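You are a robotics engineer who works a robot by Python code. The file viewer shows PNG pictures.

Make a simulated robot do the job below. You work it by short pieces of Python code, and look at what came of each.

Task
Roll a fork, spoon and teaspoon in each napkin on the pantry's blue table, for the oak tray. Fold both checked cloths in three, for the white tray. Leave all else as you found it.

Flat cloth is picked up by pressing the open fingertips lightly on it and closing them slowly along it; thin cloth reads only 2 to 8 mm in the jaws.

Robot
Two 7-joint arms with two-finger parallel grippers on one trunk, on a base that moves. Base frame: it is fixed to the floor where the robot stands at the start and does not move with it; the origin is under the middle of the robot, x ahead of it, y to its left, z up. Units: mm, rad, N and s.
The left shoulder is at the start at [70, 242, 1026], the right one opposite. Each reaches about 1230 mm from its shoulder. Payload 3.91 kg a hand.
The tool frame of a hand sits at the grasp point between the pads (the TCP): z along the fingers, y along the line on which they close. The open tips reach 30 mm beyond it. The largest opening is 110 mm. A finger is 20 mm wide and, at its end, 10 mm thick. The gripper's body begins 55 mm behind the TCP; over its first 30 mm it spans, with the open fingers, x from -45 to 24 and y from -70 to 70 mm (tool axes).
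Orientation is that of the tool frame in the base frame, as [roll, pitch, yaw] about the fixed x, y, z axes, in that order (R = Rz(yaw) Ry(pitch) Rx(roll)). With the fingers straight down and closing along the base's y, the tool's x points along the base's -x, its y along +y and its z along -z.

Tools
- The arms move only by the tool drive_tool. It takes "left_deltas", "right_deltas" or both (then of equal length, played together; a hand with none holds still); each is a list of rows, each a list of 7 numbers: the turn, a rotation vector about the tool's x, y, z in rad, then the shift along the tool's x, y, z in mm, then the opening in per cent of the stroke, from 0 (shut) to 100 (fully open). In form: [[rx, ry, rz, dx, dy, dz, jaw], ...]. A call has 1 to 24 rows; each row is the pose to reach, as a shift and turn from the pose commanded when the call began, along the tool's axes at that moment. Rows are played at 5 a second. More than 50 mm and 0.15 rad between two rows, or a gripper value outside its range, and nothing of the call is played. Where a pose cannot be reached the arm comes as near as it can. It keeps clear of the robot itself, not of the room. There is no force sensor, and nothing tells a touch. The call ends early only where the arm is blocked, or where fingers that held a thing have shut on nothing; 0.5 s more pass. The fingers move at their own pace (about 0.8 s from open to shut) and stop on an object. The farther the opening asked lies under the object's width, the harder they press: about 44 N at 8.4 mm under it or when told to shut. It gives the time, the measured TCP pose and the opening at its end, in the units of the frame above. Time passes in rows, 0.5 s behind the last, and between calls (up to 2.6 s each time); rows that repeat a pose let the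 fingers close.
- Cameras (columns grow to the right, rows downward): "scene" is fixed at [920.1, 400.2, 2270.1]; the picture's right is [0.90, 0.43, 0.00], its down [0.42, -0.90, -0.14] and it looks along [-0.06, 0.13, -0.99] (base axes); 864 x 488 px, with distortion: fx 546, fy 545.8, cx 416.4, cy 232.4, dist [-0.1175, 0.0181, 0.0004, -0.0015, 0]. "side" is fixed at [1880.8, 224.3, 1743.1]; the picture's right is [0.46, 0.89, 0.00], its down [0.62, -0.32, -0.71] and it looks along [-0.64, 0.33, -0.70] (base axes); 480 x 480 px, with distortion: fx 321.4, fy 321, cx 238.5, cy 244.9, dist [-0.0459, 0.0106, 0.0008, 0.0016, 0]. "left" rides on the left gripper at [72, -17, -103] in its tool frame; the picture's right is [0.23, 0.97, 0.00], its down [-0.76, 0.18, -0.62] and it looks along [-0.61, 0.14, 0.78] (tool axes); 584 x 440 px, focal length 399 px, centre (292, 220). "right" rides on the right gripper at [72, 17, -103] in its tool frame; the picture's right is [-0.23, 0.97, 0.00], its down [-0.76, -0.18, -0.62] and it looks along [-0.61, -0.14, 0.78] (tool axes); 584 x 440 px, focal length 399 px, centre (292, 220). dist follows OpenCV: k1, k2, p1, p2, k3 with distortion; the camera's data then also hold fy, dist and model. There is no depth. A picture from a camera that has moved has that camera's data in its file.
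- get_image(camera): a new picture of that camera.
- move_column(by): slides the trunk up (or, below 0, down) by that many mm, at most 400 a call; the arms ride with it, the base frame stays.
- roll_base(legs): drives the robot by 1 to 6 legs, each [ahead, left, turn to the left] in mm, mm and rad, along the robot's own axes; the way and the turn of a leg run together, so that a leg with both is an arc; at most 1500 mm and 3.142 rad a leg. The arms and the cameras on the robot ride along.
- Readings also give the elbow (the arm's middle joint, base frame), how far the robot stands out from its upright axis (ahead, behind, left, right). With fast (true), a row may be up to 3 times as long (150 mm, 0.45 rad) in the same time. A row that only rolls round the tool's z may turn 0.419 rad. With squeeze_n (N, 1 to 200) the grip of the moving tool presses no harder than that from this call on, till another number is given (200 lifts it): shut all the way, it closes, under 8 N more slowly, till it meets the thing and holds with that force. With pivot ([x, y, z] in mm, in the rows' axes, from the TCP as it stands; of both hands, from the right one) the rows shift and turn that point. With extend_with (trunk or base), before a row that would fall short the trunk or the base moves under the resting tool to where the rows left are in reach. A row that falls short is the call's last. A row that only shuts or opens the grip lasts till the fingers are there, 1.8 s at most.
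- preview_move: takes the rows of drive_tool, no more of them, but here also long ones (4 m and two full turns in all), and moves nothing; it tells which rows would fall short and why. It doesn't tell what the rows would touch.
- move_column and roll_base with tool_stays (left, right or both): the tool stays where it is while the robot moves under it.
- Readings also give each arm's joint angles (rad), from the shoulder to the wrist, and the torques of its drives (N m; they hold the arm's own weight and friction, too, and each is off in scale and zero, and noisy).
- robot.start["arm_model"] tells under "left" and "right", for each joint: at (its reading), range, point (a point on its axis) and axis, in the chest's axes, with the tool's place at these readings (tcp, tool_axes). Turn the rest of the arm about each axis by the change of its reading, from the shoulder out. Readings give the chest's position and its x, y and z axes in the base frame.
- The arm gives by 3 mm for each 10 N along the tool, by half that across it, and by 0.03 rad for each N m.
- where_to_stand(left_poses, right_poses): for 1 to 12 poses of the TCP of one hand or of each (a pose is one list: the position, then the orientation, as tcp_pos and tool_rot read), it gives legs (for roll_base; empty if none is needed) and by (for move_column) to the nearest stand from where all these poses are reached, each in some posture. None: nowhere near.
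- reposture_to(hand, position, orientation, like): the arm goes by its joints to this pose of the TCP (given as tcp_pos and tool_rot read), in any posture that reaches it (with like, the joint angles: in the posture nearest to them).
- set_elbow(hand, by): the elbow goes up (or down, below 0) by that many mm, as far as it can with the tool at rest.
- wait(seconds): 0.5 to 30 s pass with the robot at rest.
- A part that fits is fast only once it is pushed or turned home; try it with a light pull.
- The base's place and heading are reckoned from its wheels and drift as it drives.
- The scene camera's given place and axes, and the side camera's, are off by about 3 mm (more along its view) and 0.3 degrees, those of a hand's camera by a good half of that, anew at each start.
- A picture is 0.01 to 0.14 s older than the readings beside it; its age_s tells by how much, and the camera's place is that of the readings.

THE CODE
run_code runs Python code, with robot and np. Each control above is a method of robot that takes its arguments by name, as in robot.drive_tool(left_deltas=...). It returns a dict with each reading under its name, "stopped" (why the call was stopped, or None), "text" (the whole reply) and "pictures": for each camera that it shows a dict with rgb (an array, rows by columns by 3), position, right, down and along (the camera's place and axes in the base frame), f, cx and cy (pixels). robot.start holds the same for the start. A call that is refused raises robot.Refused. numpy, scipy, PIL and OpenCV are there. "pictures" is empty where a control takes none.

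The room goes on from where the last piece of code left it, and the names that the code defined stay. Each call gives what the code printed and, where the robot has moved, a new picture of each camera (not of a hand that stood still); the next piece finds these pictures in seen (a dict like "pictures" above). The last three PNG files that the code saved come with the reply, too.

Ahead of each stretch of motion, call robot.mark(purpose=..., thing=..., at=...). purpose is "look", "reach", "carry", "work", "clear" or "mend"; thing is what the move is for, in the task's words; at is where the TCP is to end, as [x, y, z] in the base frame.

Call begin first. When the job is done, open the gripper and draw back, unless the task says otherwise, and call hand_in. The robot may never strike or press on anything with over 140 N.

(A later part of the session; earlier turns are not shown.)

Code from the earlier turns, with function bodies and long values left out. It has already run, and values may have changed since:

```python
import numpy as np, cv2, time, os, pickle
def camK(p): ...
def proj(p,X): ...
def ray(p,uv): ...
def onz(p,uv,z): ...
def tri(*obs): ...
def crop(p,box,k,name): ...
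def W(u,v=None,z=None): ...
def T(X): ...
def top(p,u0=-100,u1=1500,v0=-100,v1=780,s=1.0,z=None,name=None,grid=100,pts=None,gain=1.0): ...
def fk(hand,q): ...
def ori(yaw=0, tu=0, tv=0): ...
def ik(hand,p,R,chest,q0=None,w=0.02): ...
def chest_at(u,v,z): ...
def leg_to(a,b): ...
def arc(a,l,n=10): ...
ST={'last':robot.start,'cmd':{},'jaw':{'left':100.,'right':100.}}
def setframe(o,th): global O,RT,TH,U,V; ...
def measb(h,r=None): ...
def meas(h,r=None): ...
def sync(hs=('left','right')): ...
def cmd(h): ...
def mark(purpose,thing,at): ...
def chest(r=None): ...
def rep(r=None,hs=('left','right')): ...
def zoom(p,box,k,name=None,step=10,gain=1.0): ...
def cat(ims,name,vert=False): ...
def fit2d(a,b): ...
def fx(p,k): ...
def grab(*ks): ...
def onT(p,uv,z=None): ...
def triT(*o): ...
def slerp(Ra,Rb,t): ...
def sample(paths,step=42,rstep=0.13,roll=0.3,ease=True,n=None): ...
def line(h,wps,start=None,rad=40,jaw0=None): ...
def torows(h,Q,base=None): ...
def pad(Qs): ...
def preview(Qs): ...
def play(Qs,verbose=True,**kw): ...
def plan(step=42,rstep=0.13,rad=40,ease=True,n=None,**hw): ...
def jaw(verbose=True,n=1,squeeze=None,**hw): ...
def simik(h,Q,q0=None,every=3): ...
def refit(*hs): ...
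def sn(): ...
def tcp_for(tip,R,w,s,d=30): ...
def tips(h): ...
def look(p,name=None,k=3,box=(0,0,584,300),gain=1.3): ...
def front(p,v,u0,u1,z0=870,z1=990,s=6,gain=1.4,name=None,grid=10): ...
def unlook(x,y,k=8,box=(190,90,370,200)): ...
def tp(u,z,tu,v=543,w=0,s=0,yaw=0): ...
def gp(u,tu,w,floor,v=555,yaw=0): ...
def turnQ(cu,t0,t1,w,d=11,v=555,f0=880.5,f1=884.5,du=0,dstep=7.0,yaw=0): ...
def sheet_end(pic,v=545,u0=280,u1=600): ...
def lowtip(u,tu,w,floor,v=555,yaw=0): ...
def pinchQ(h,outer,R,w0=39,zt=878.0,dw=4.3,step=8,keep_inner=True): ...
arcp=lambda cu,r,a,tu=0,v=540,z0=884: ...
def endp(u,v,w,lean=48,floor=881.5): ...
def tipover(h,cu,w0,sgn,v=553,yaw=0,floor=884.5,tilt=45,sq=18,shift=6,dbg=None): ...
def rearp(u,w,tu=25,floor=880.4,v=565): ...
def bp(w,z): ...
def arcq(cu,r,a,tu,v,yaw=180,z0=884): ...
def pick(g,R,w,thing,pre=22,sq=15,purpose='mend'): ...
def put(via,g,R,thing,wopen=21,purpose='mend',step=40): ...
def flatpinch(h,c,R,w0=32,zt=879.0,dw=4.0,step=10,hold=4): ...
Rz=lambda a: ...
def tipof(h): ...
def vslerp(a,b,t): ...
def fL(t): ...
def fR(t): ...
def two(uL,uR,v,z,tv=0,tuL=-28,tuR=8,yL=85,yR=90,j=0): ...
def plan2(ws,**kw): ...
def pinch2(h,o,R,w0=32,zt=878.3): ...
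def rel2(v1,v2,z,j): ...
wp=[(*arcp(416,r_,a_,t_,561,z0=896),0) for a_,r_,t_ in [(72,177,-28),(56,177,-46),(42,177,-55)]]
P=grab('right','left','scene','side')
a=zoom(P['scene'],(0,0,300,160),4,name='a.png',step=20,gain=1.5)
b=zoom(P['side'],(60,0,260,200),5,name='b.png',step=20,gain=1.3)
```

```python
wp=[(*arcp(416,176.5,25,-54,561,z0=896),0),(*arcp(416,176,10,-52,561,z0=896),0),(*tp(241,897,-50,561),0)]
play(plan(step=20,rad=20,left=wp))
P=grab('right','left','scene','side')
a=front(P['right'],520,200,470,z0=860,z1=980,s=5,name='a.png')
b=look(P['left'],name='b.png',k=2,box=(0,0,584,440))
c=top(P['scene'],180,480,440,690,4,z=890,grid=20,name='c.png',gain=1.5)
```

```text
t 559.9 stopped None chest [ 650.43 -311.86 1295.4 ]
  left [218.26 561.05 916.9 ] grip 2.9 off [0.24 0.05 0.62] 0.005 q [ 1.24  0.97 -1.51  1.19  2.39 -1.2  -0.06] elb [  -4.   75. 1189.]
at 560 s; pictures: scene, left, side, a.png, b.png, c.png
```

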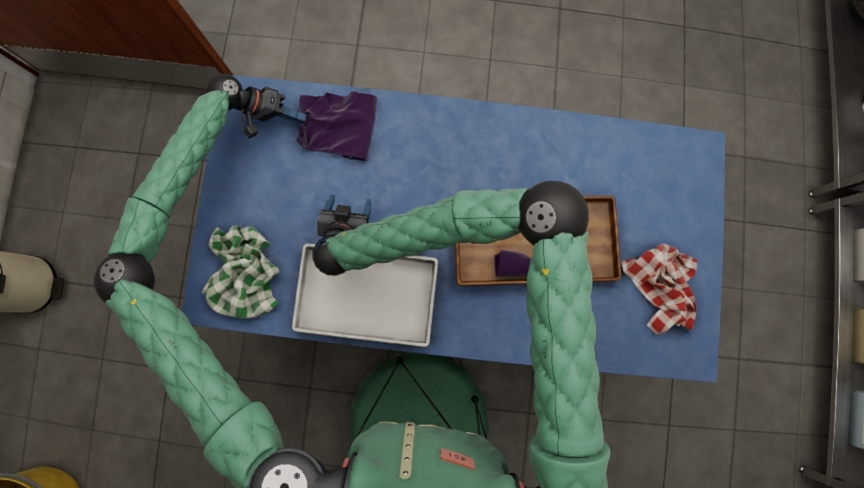

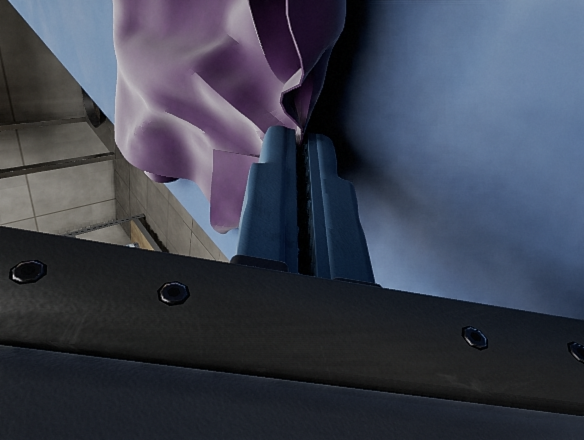

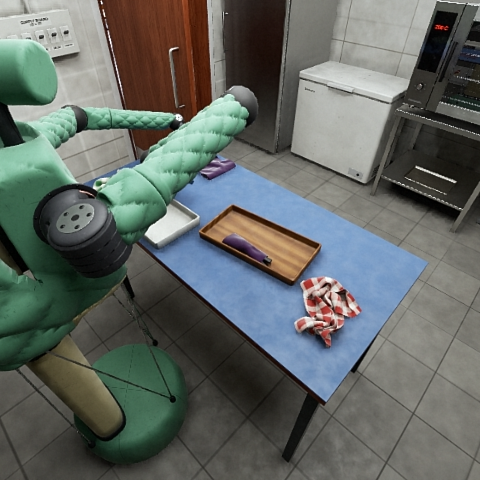

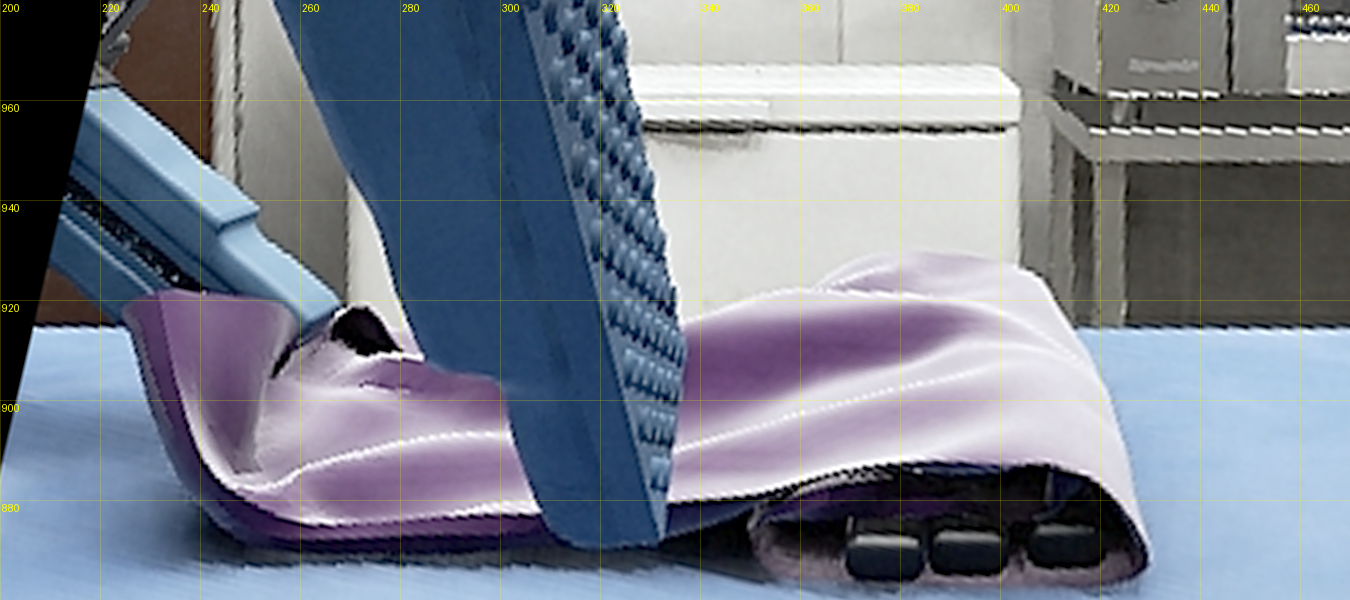

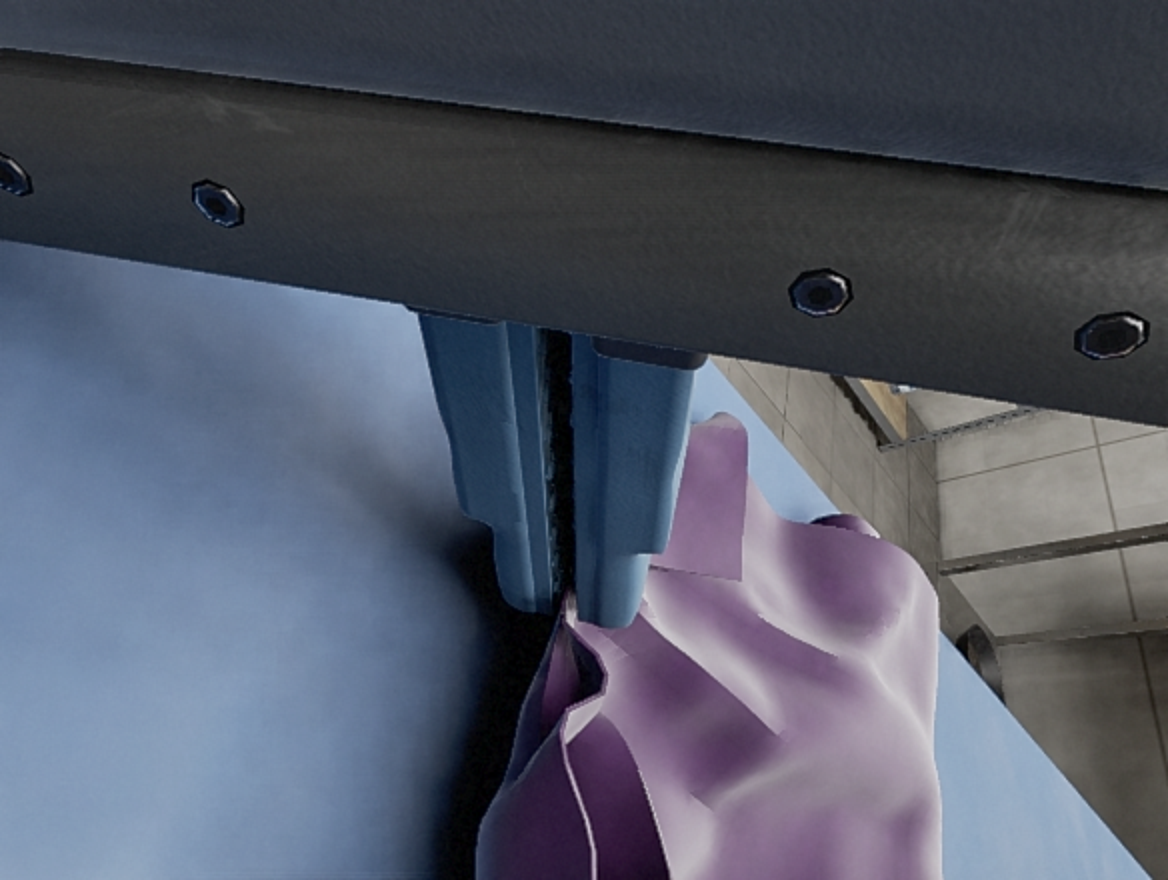

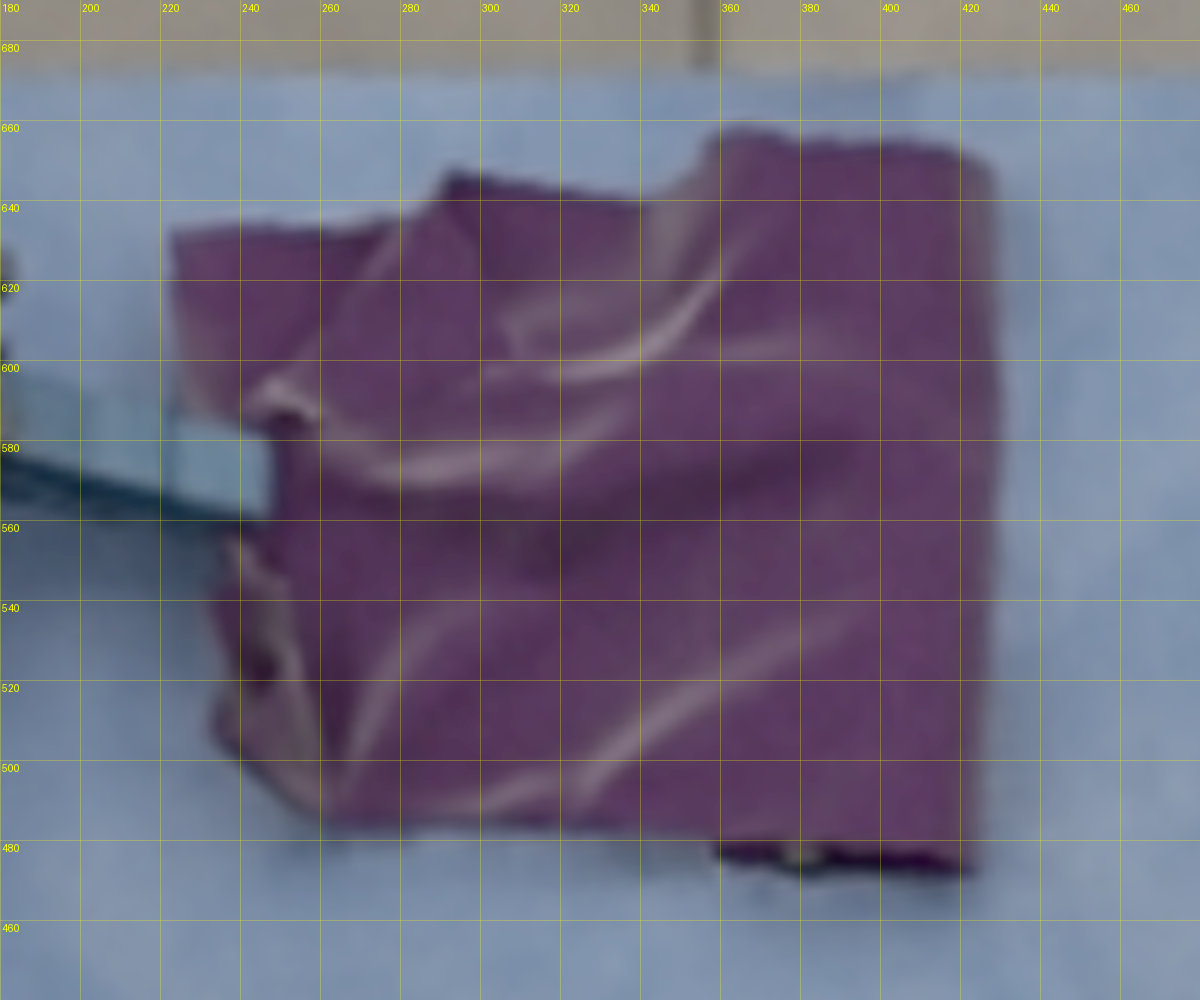

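```python
p0,Rn=cmd('left')
mark('reach','napkin',[400,546,950])
p1=p0+[0,0,1.5]
play({'left':[(p1,Rn,14),(p1,Rn,14)]},False)
play(plan(step=32,rad=22,left=[(p1+[-22,0,12],Rn,14),(p1+[-22,0,60],ori(0,-40),25),((330,548,985),ori(0,-6),62),((401,546,952),ori(0,0),68)]))
P=grab('right','left','scene')
a=front(P['right'],474,300,480,z0=870,z1=970,s=6,name='a.png')
b=look(P['left'],name='b.png',k=2,box=(0,0,584,440))
c=top(P['left'],290,480,480,670,5,z=895,grid=10,name='c.png',gain=1.3)
```

```text
t 563.4 stopped None chest [ 652.8  -311.25 1290.8 ]
  left [401.02 545.92 952.2 ] grip 66.8 off [ 0.02 -0.08  0.2 ] 0.004 q [ 1.59  0.75 -1.87  1.55  1.59 -1.29  0.81] elb [  83.  177. 1291.]
at 563 s; pictures: scene, left, side, a.png, b.png, c.png
```

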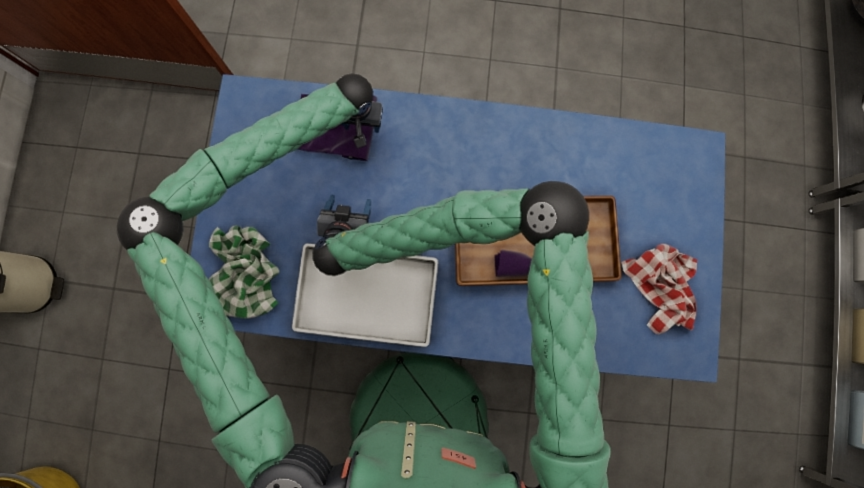

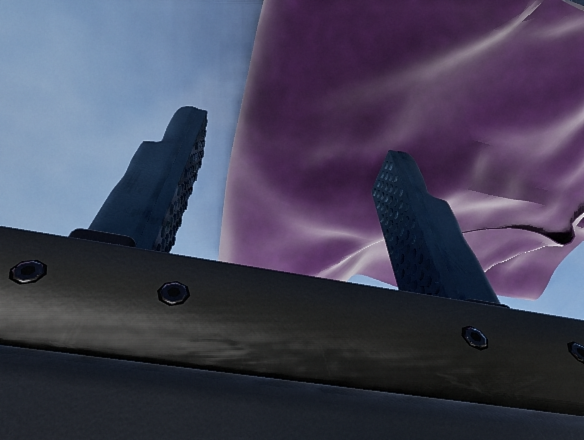

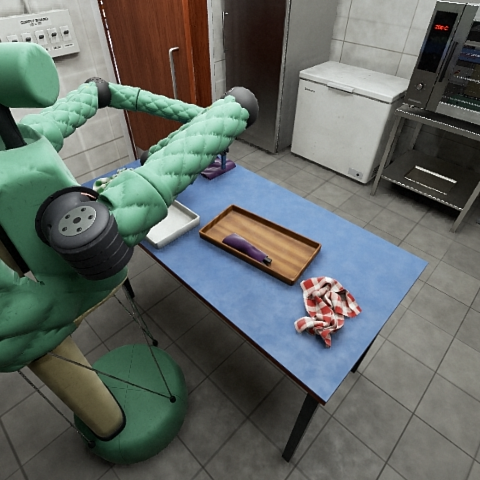

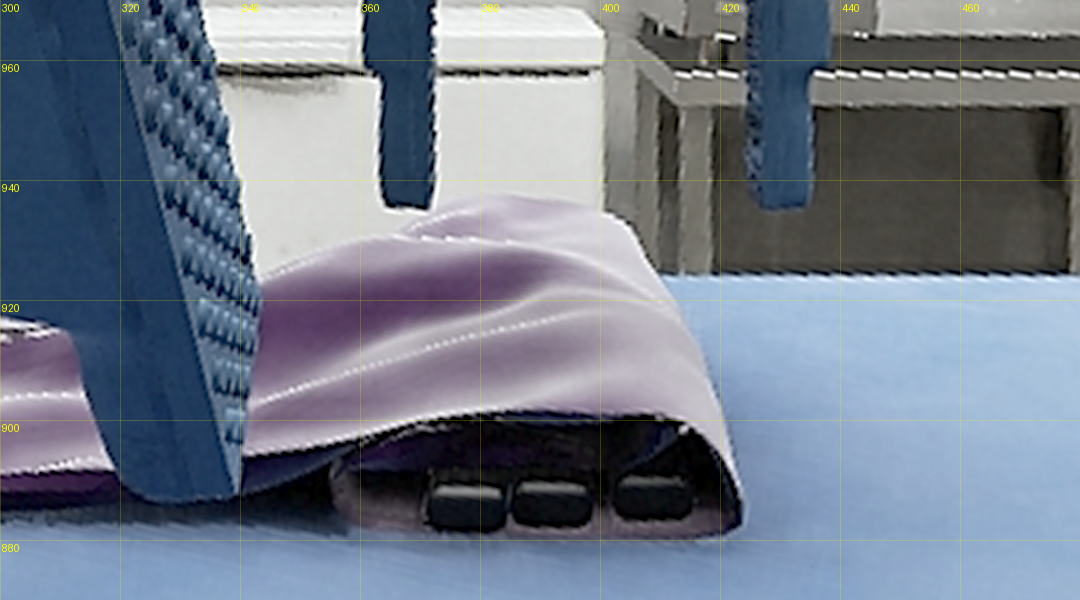

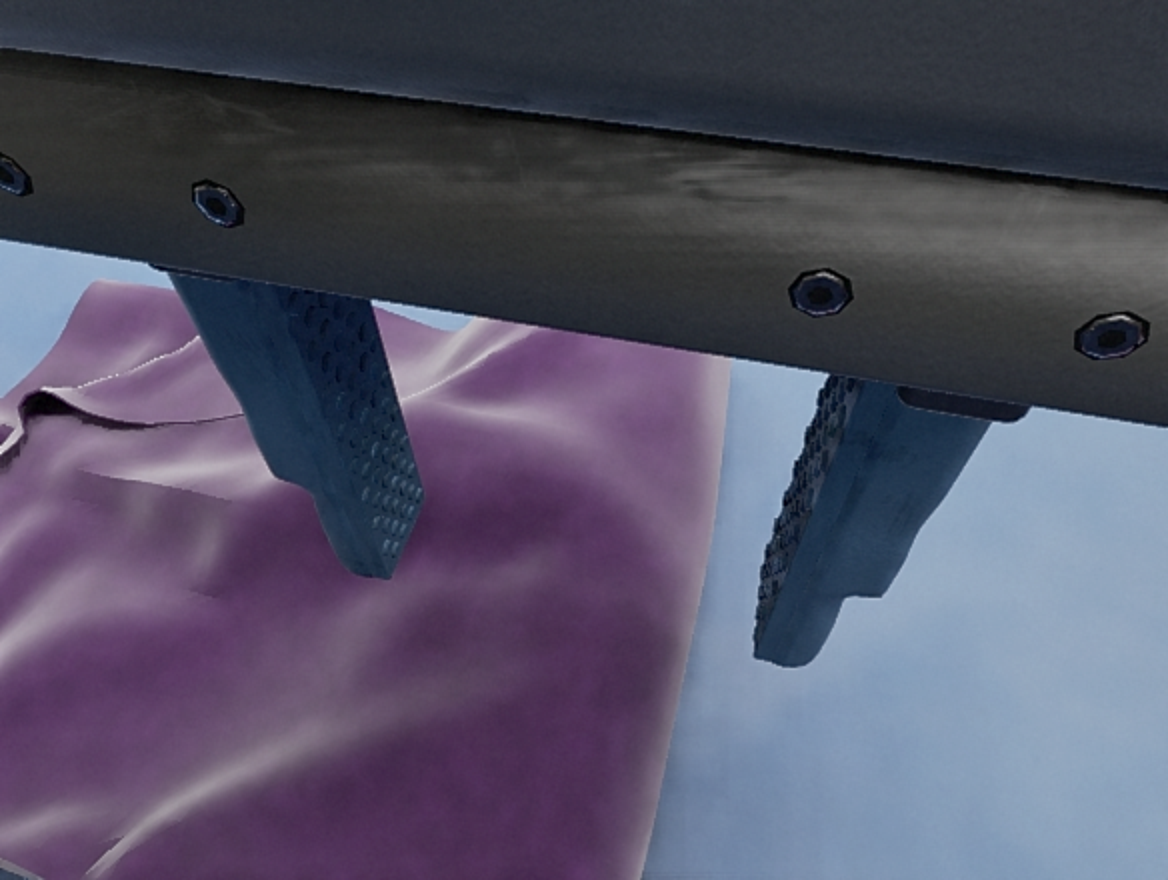

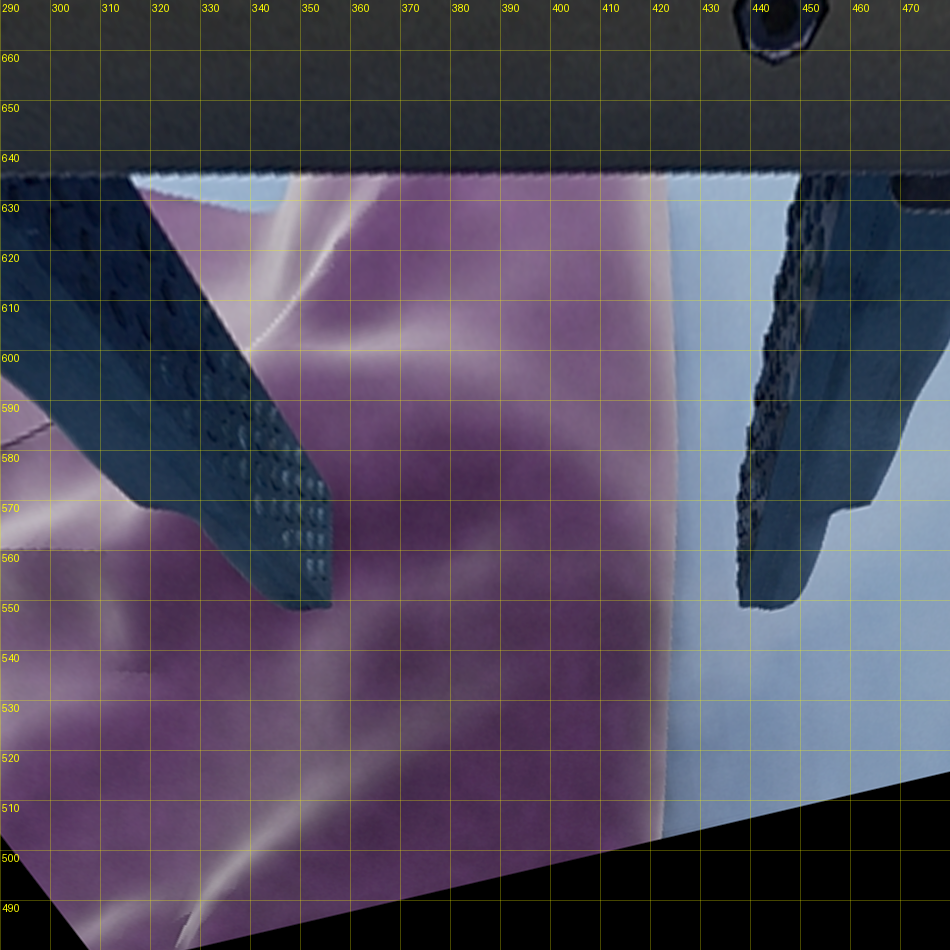

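```python
mark('work','napkin',[392,546,912])
R0=ori(0)
Q=[(np.array([397.5,546,z_]),R0,67) for z_ in (940,929,920,914,911.5)]
Q+=[(np.array([u_,546,911.5]),R0,w_) for u_,w_ in ((395.6,61.5),(393.7,56),(392,51))]
play({'left':Q},squeeze_n=28)
jaw(left=0,squeeze=28)
P=grab('right','left')
a=front(P['right'],474,300,480,z0=870,z1=970,s=6,name='a.png')
b=look(P['left'],name='b.png',k=2,box=(0,0,584,440))
```

```text
t 565.3 stopped None chest [ 652.36 -311.84 1290.8 ]
  left [391.93 546.43 912.5 ] grip 51.0 off [-0.07  0.43  1.  ] 0.003 q [ 1.54  0.75 -1.87  1.52  1.55 -1.25  0.8 ] elb [  83.  176. 1269.]
t 567.2 stopped None chest [ 652.36 -311.84 1289.5 ]
  left [392.17 546.23 912.2 ] grip 17.4 off [0.17 0.23 0.7 ] 0.004 q [ 1.55  0.74 -1.88  1.52  1.56 -1.24  0.81] elb [  85.  178. 1272.]
at 567 s; pictures: scene, left, side, a.png, b.png
```

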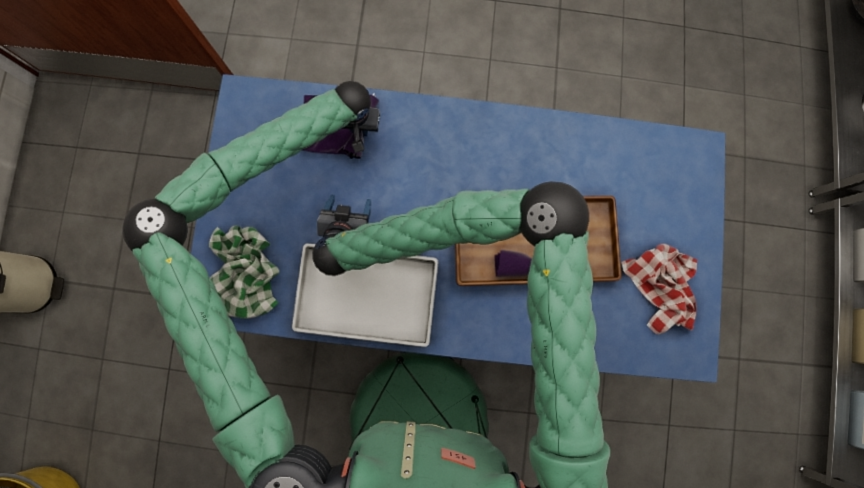

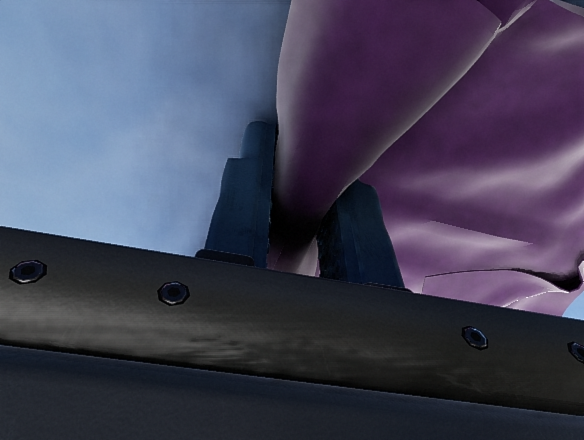

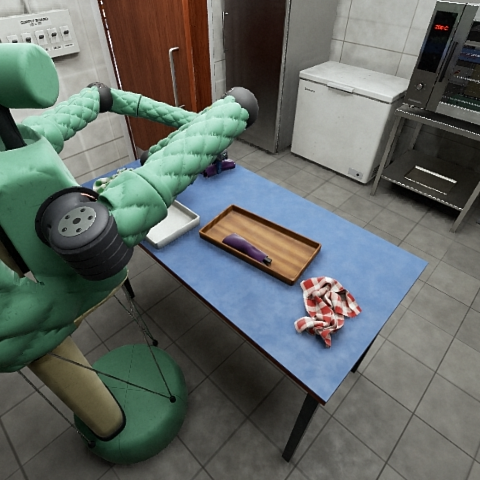

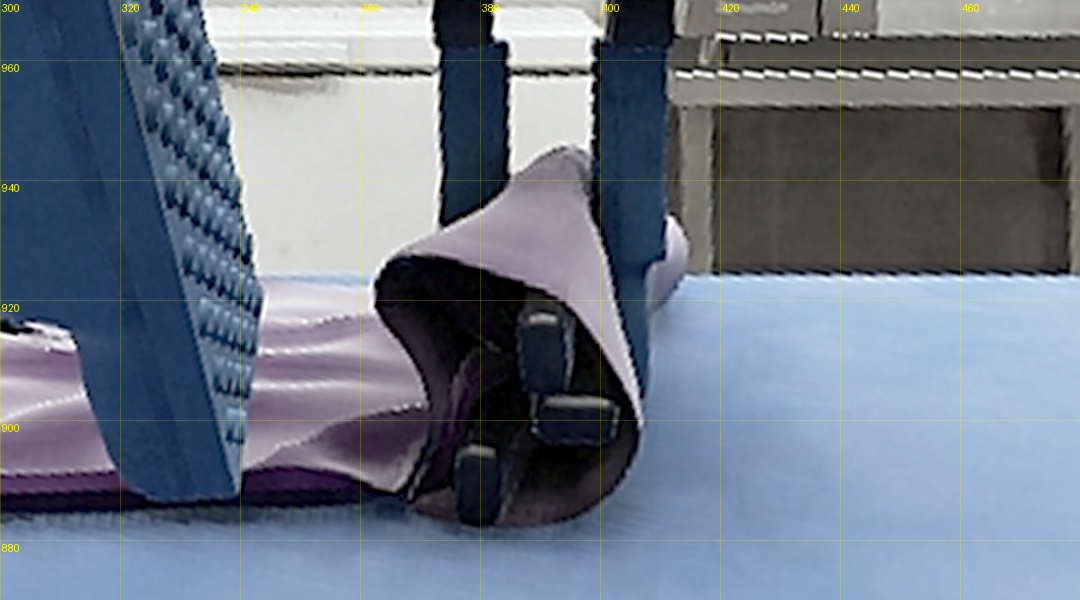

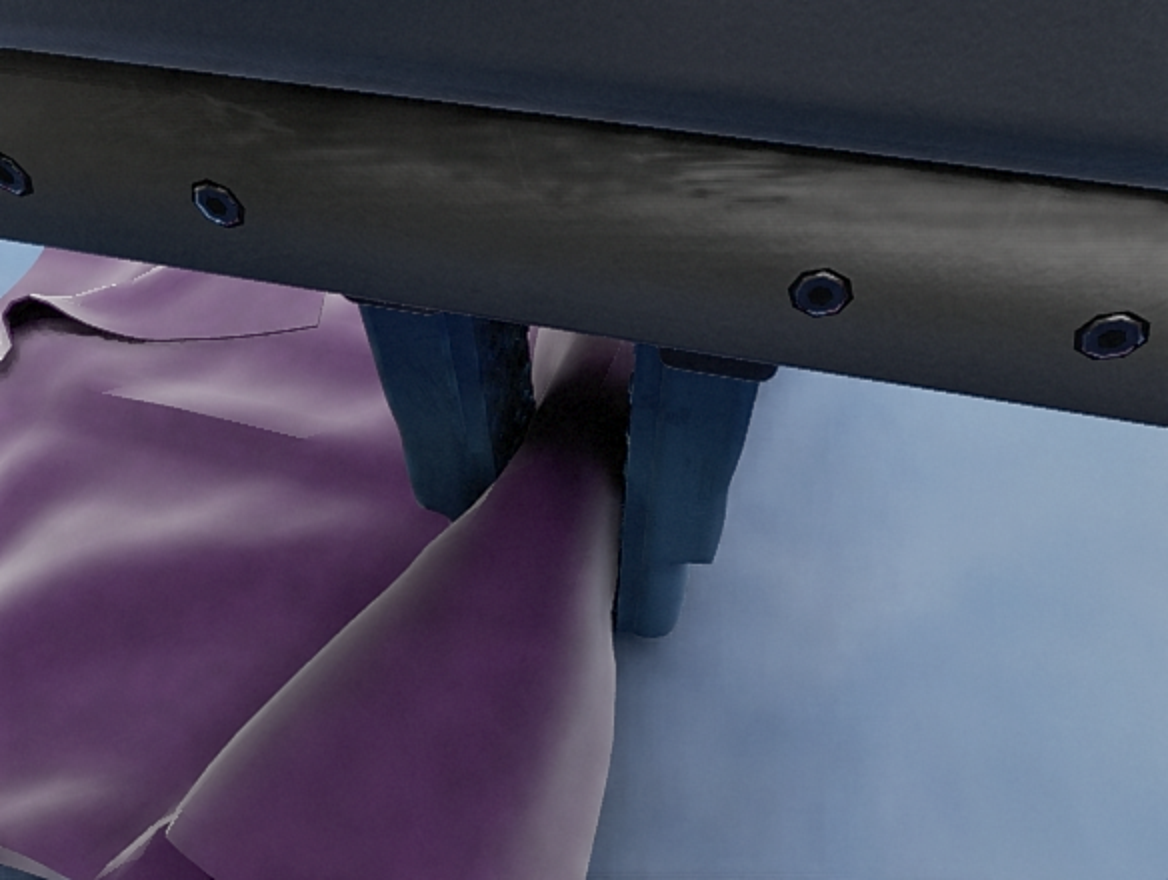

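```python
mark('work','napkin',[392,546,1085])
Q=[(np.array([392,546,z_]),R0,0) for z_ in (914,919,927,940)]
play({'left':Q})
g1=ST['last']['left_grip_width']
assert 14<g1<22
play(plan(step=28,rad=20,left=[((385,546,1010),R0,0),((385,546,1082),R0,0)]))
P=grab('right','left','scene','side')
a=front(P['right'],546,280,480,z0=870,z1=1020,s=5,name='a.png')
b=look(P['left'],name='b.png',k=2,box=(0,0,584,440))
c=cat([zoom(P['scene'],(315,70,405,170),7,gain=1.6),zoom(P['side'],(175,115,265,195),8,gain=1.4)],'c.png')
```

```text
t 568.4 stopped None chest [ 652.3  -311.71 1289.5 ]
  left [391.88 546.02 940.7 ] grip 17.4 off [-0.12  0.02  0.7 ] 0.004 q [ 1.58  0.76 -1.86  1.54  1.58 -1.28  0.81] elb [  79.  174. 1283.]
t 570.5 stopped None chest [ 652.   -311.38 1289.8 ]
  left [ 384.83  546.31 1082.4 ] grip 17.4 off [-0.17  0.31  0.4 ] 0.005 q [ 1.74  0.79 -1.83  1.58  1.68 -1.43  0.79] elb [  65.  158. 1348.]
at 572 s; pictures: scene, left, side, a.png, b.png, c.png
```

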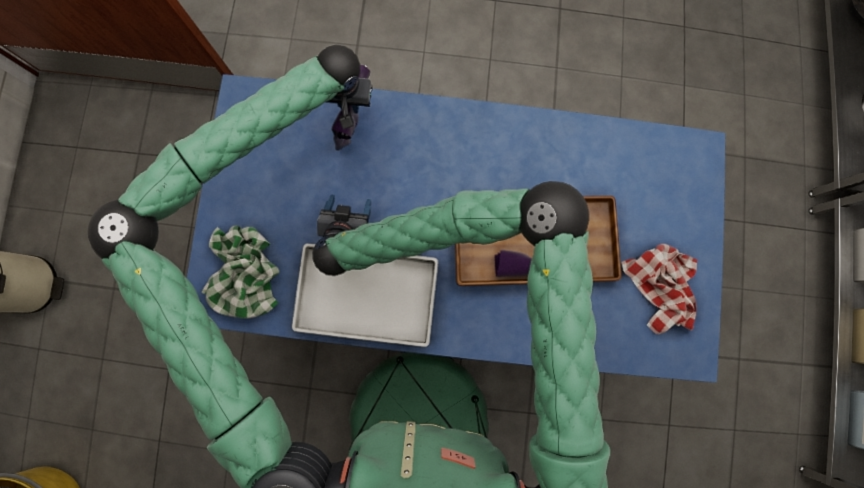

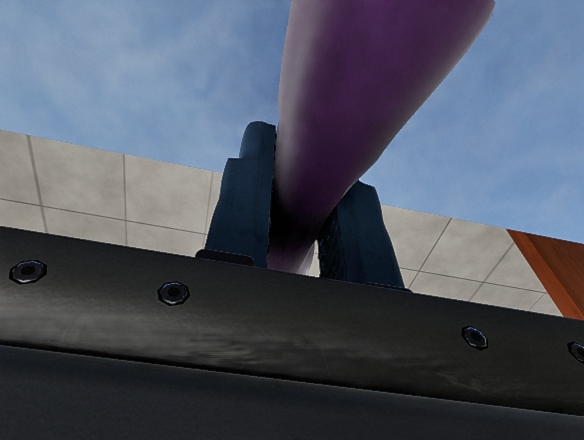

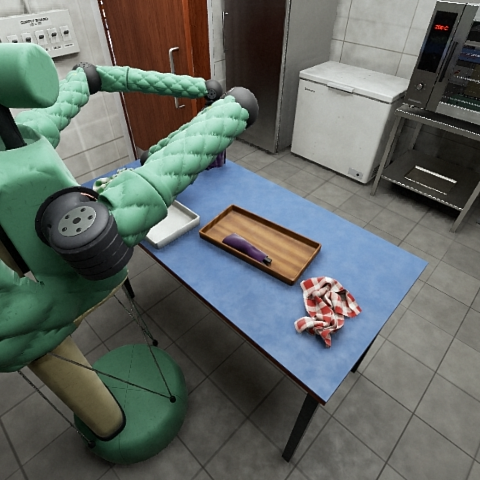

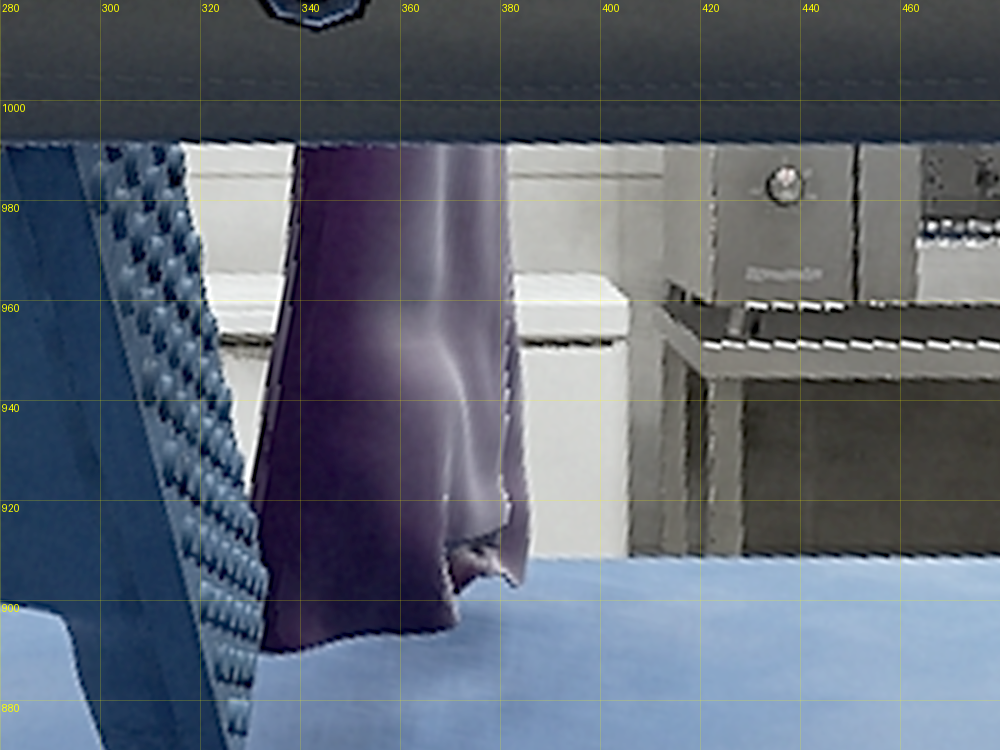

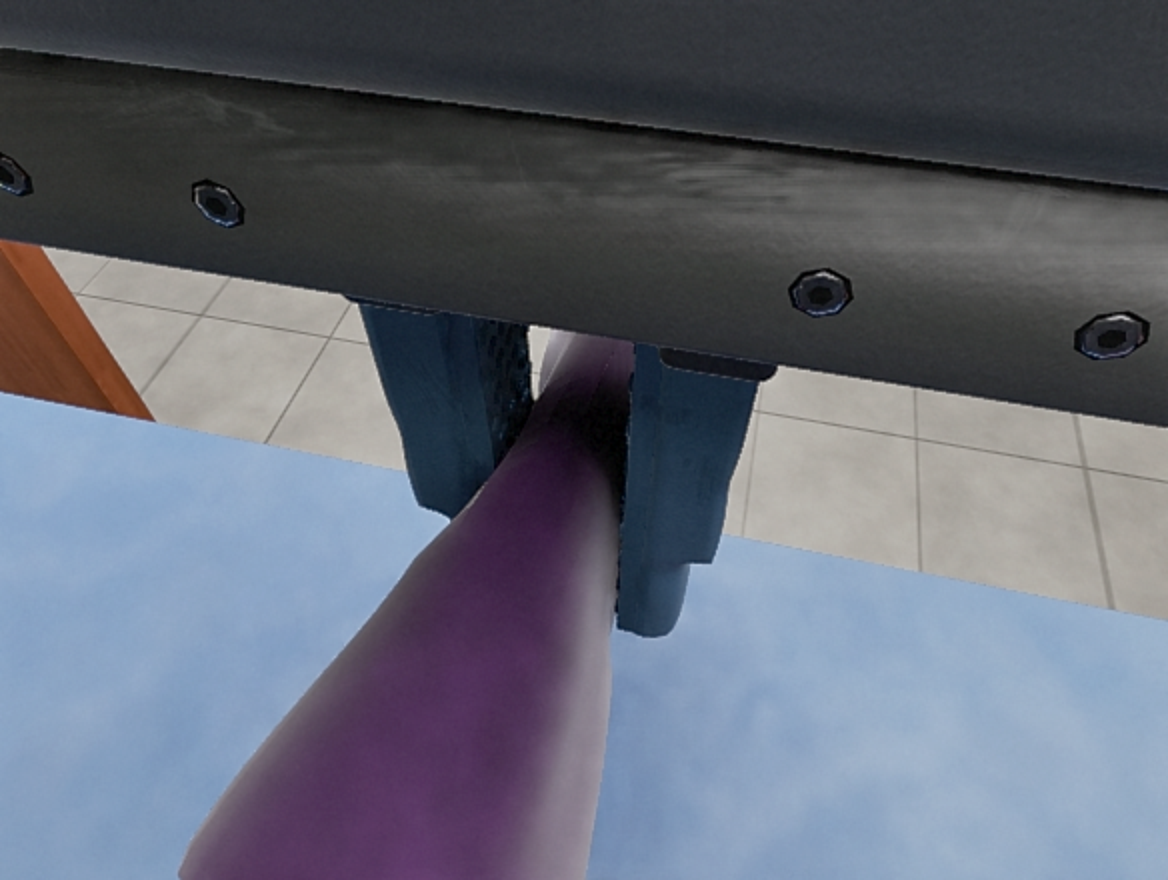

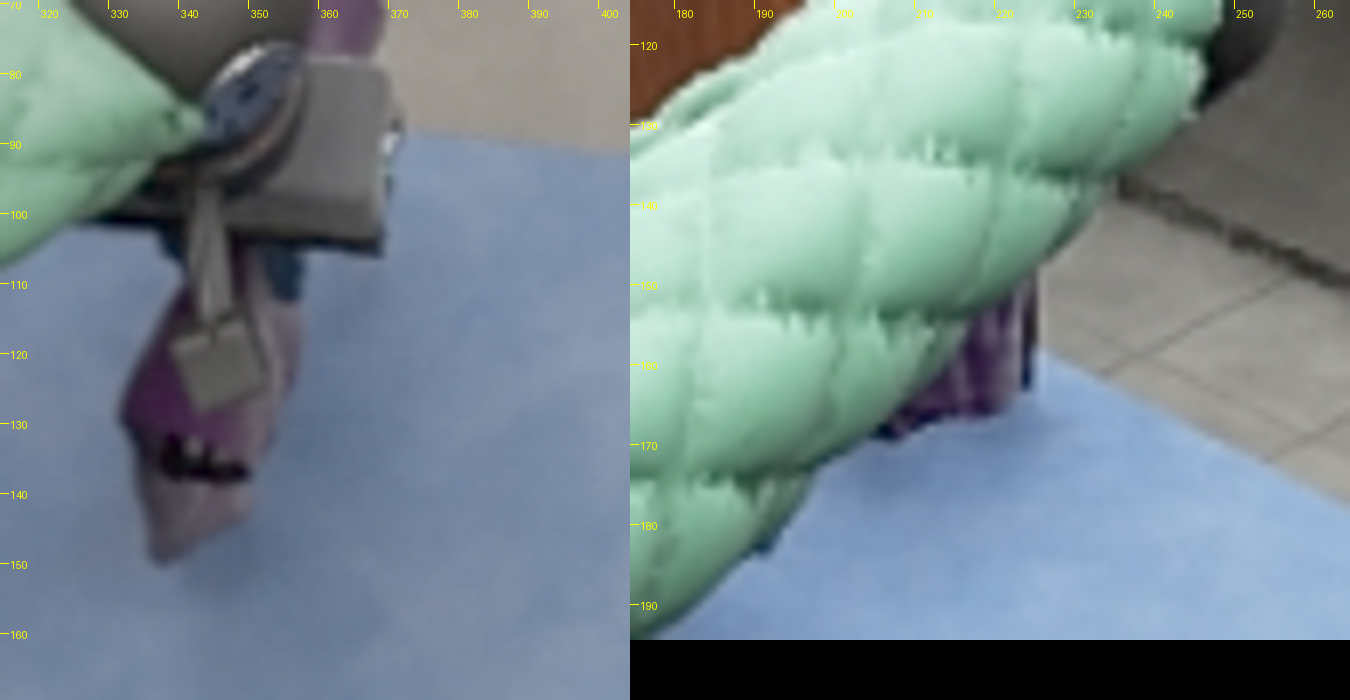

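```python
mark('work','napkin',[368,546,917])
wp=[(*tp(470,1056,-4,546),0),(*tp(545,1050,-12,546),0),(*tp(540,1034,-14,546),0),(*tp(495,1010,-14,546),0),(*tp(440,968,-8,546),0),(*tp(390,926,6,546),0),(*tp(362,908,20,546),0)]
play(plan(step=26,rad=16,left=wp))
P=grab('right','left','scene','side')
a=front(P['right'],500,320,540,z0=860,z1=980,s=5,name='a.png')
c=top(P['scene'],300,600,440,690,4,z=890,grid=20,name='c.png',gain=1.5)
```

```text
t 575.8 stopped None chest [ 652.83 -311.16 1291.  ]
  left [371.69 545.99 936.8 ] grip 17.4 off [-0.57 -0.01  0.61] 0.003 q [ 1.65  0.67 -2.    1.53  1.41 -1.46  0.91] elb [ 115.  200. 1309.]
at 576 s; pictures: scene, left, side, a.png, c.png
```

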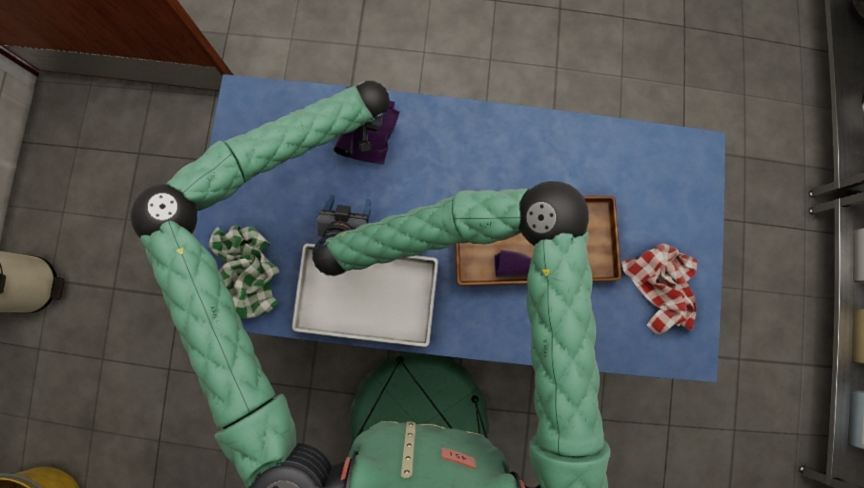

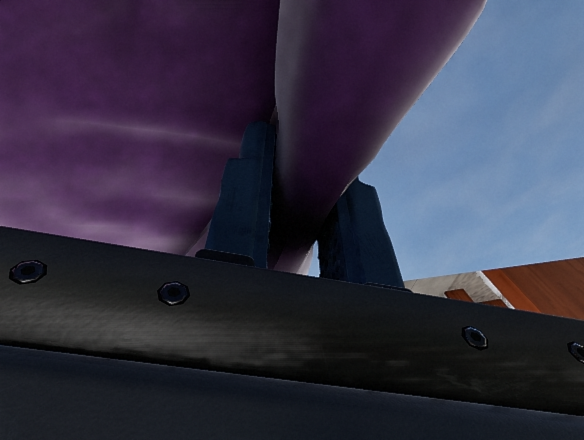

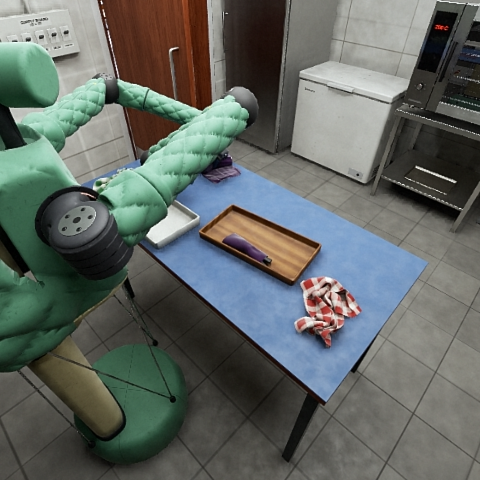

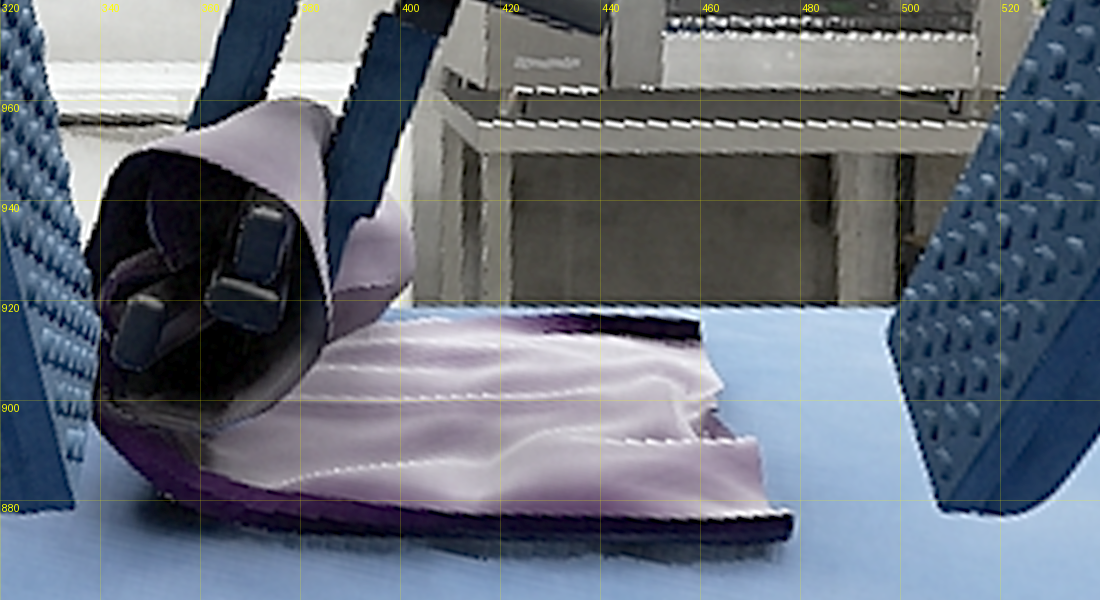

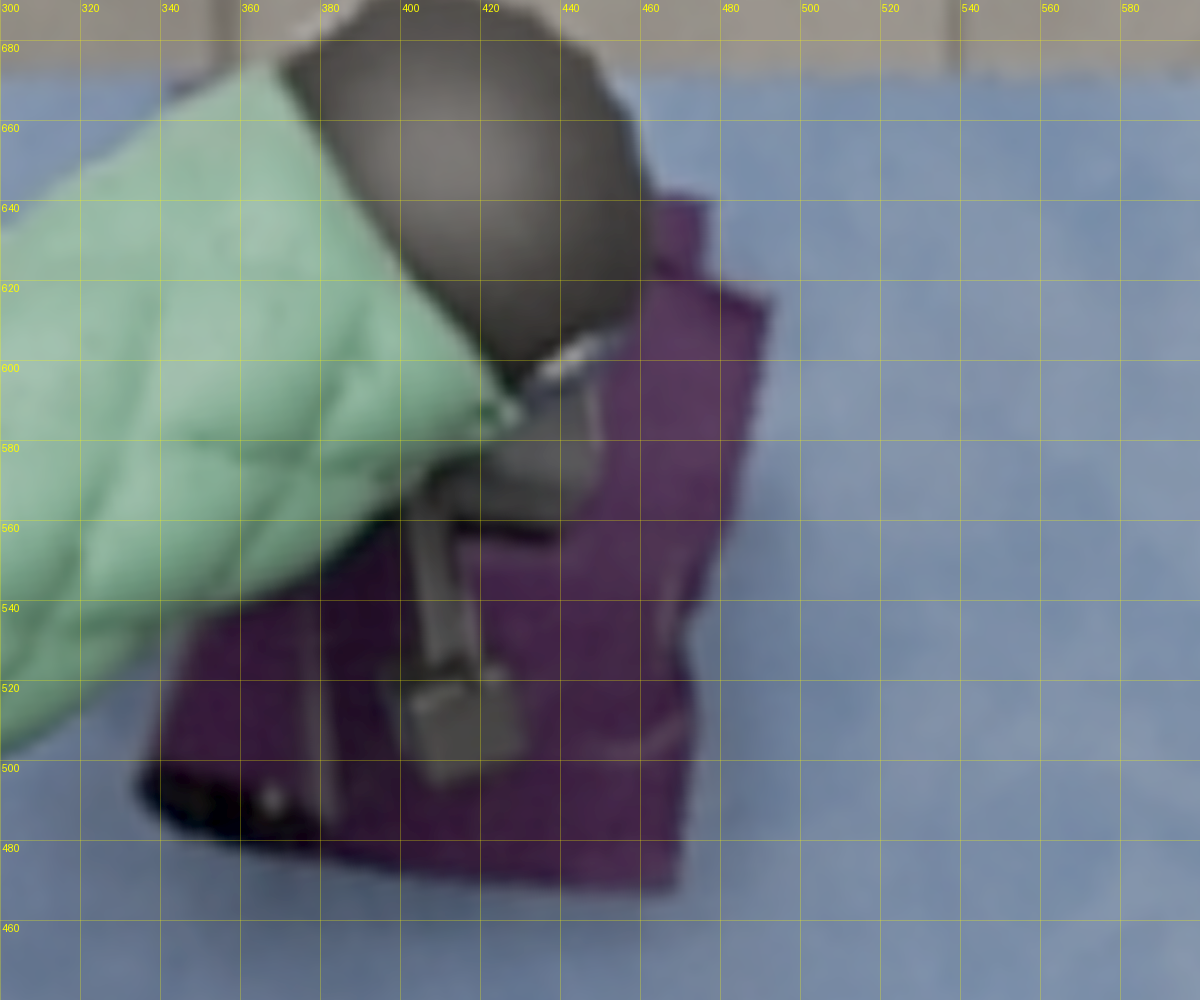

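```python
wp=[(*tp(356,903,36,546),0),(*tp(355,899.5,51,546),0)]
play(plan(step=14,rad=8,left=wp))
P1=grab('right')
pl,Rl=cmd('left'); s_=1 if Rl[2,1]<0 else -1
low=pl+30*Rl[:,2]+s_*Rl[:,1]*17.4/2; print(low)
mark('clear','napkin',[450,546,935])
Q=[(tcp_for(low,Rl,w_,s_),Rl,w_) for w_ in (24,31,31)]
play({'left':Q},False)
p1=cmd('left')[0]
play(plan(step=16,rad=12,left=[(p1+[35,0,1],Rl,31),(p1+[62,0,8],Rl,31),(p1+[66,0,50],ori(0,38),31)]))
P=grab('right','left','scene','side')
a=cat([front(P1['right'],490,320,540,z0=865,z1=965,s=5),front(P['right'],490,320,540,z0=865,z1=965,s=5)],'a.png',vert=True)
b=look(P['left'],name='b.png',k=2,box=(0,0,584,440))
c=top(P['scene'],300,600,440,690,4,z=890,grid=20,name='c.png',gain=1.5)
```

```text
t 577.7 stopped None chest [ 654.25 -310.51 1290.6 ]
  left [379.02 546.45 918.8 ] grip 17.4 off [0.7  0.45 0.42] 0.006 q [ 1.66  0.46 -2.2   1.45  1.25 -1.75  1.04] elb [ 212.  251. 1315.]
[360.48 546.   892.74]
t 581.3 stopped None chest [ 653.79 -310.88 1291.8 ]
  left [439.69 545.98 973.7 ] grip 31.2 off [-0.34 -0.02  0.04] 0.000 q [ 1.69  0.49 -2.06  1.5   1.36 -1.71  1.03] elb [ 202.  246. 1335.]
at 581 s; pictures: scene, left, side, a.png, b.png, c.png
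```

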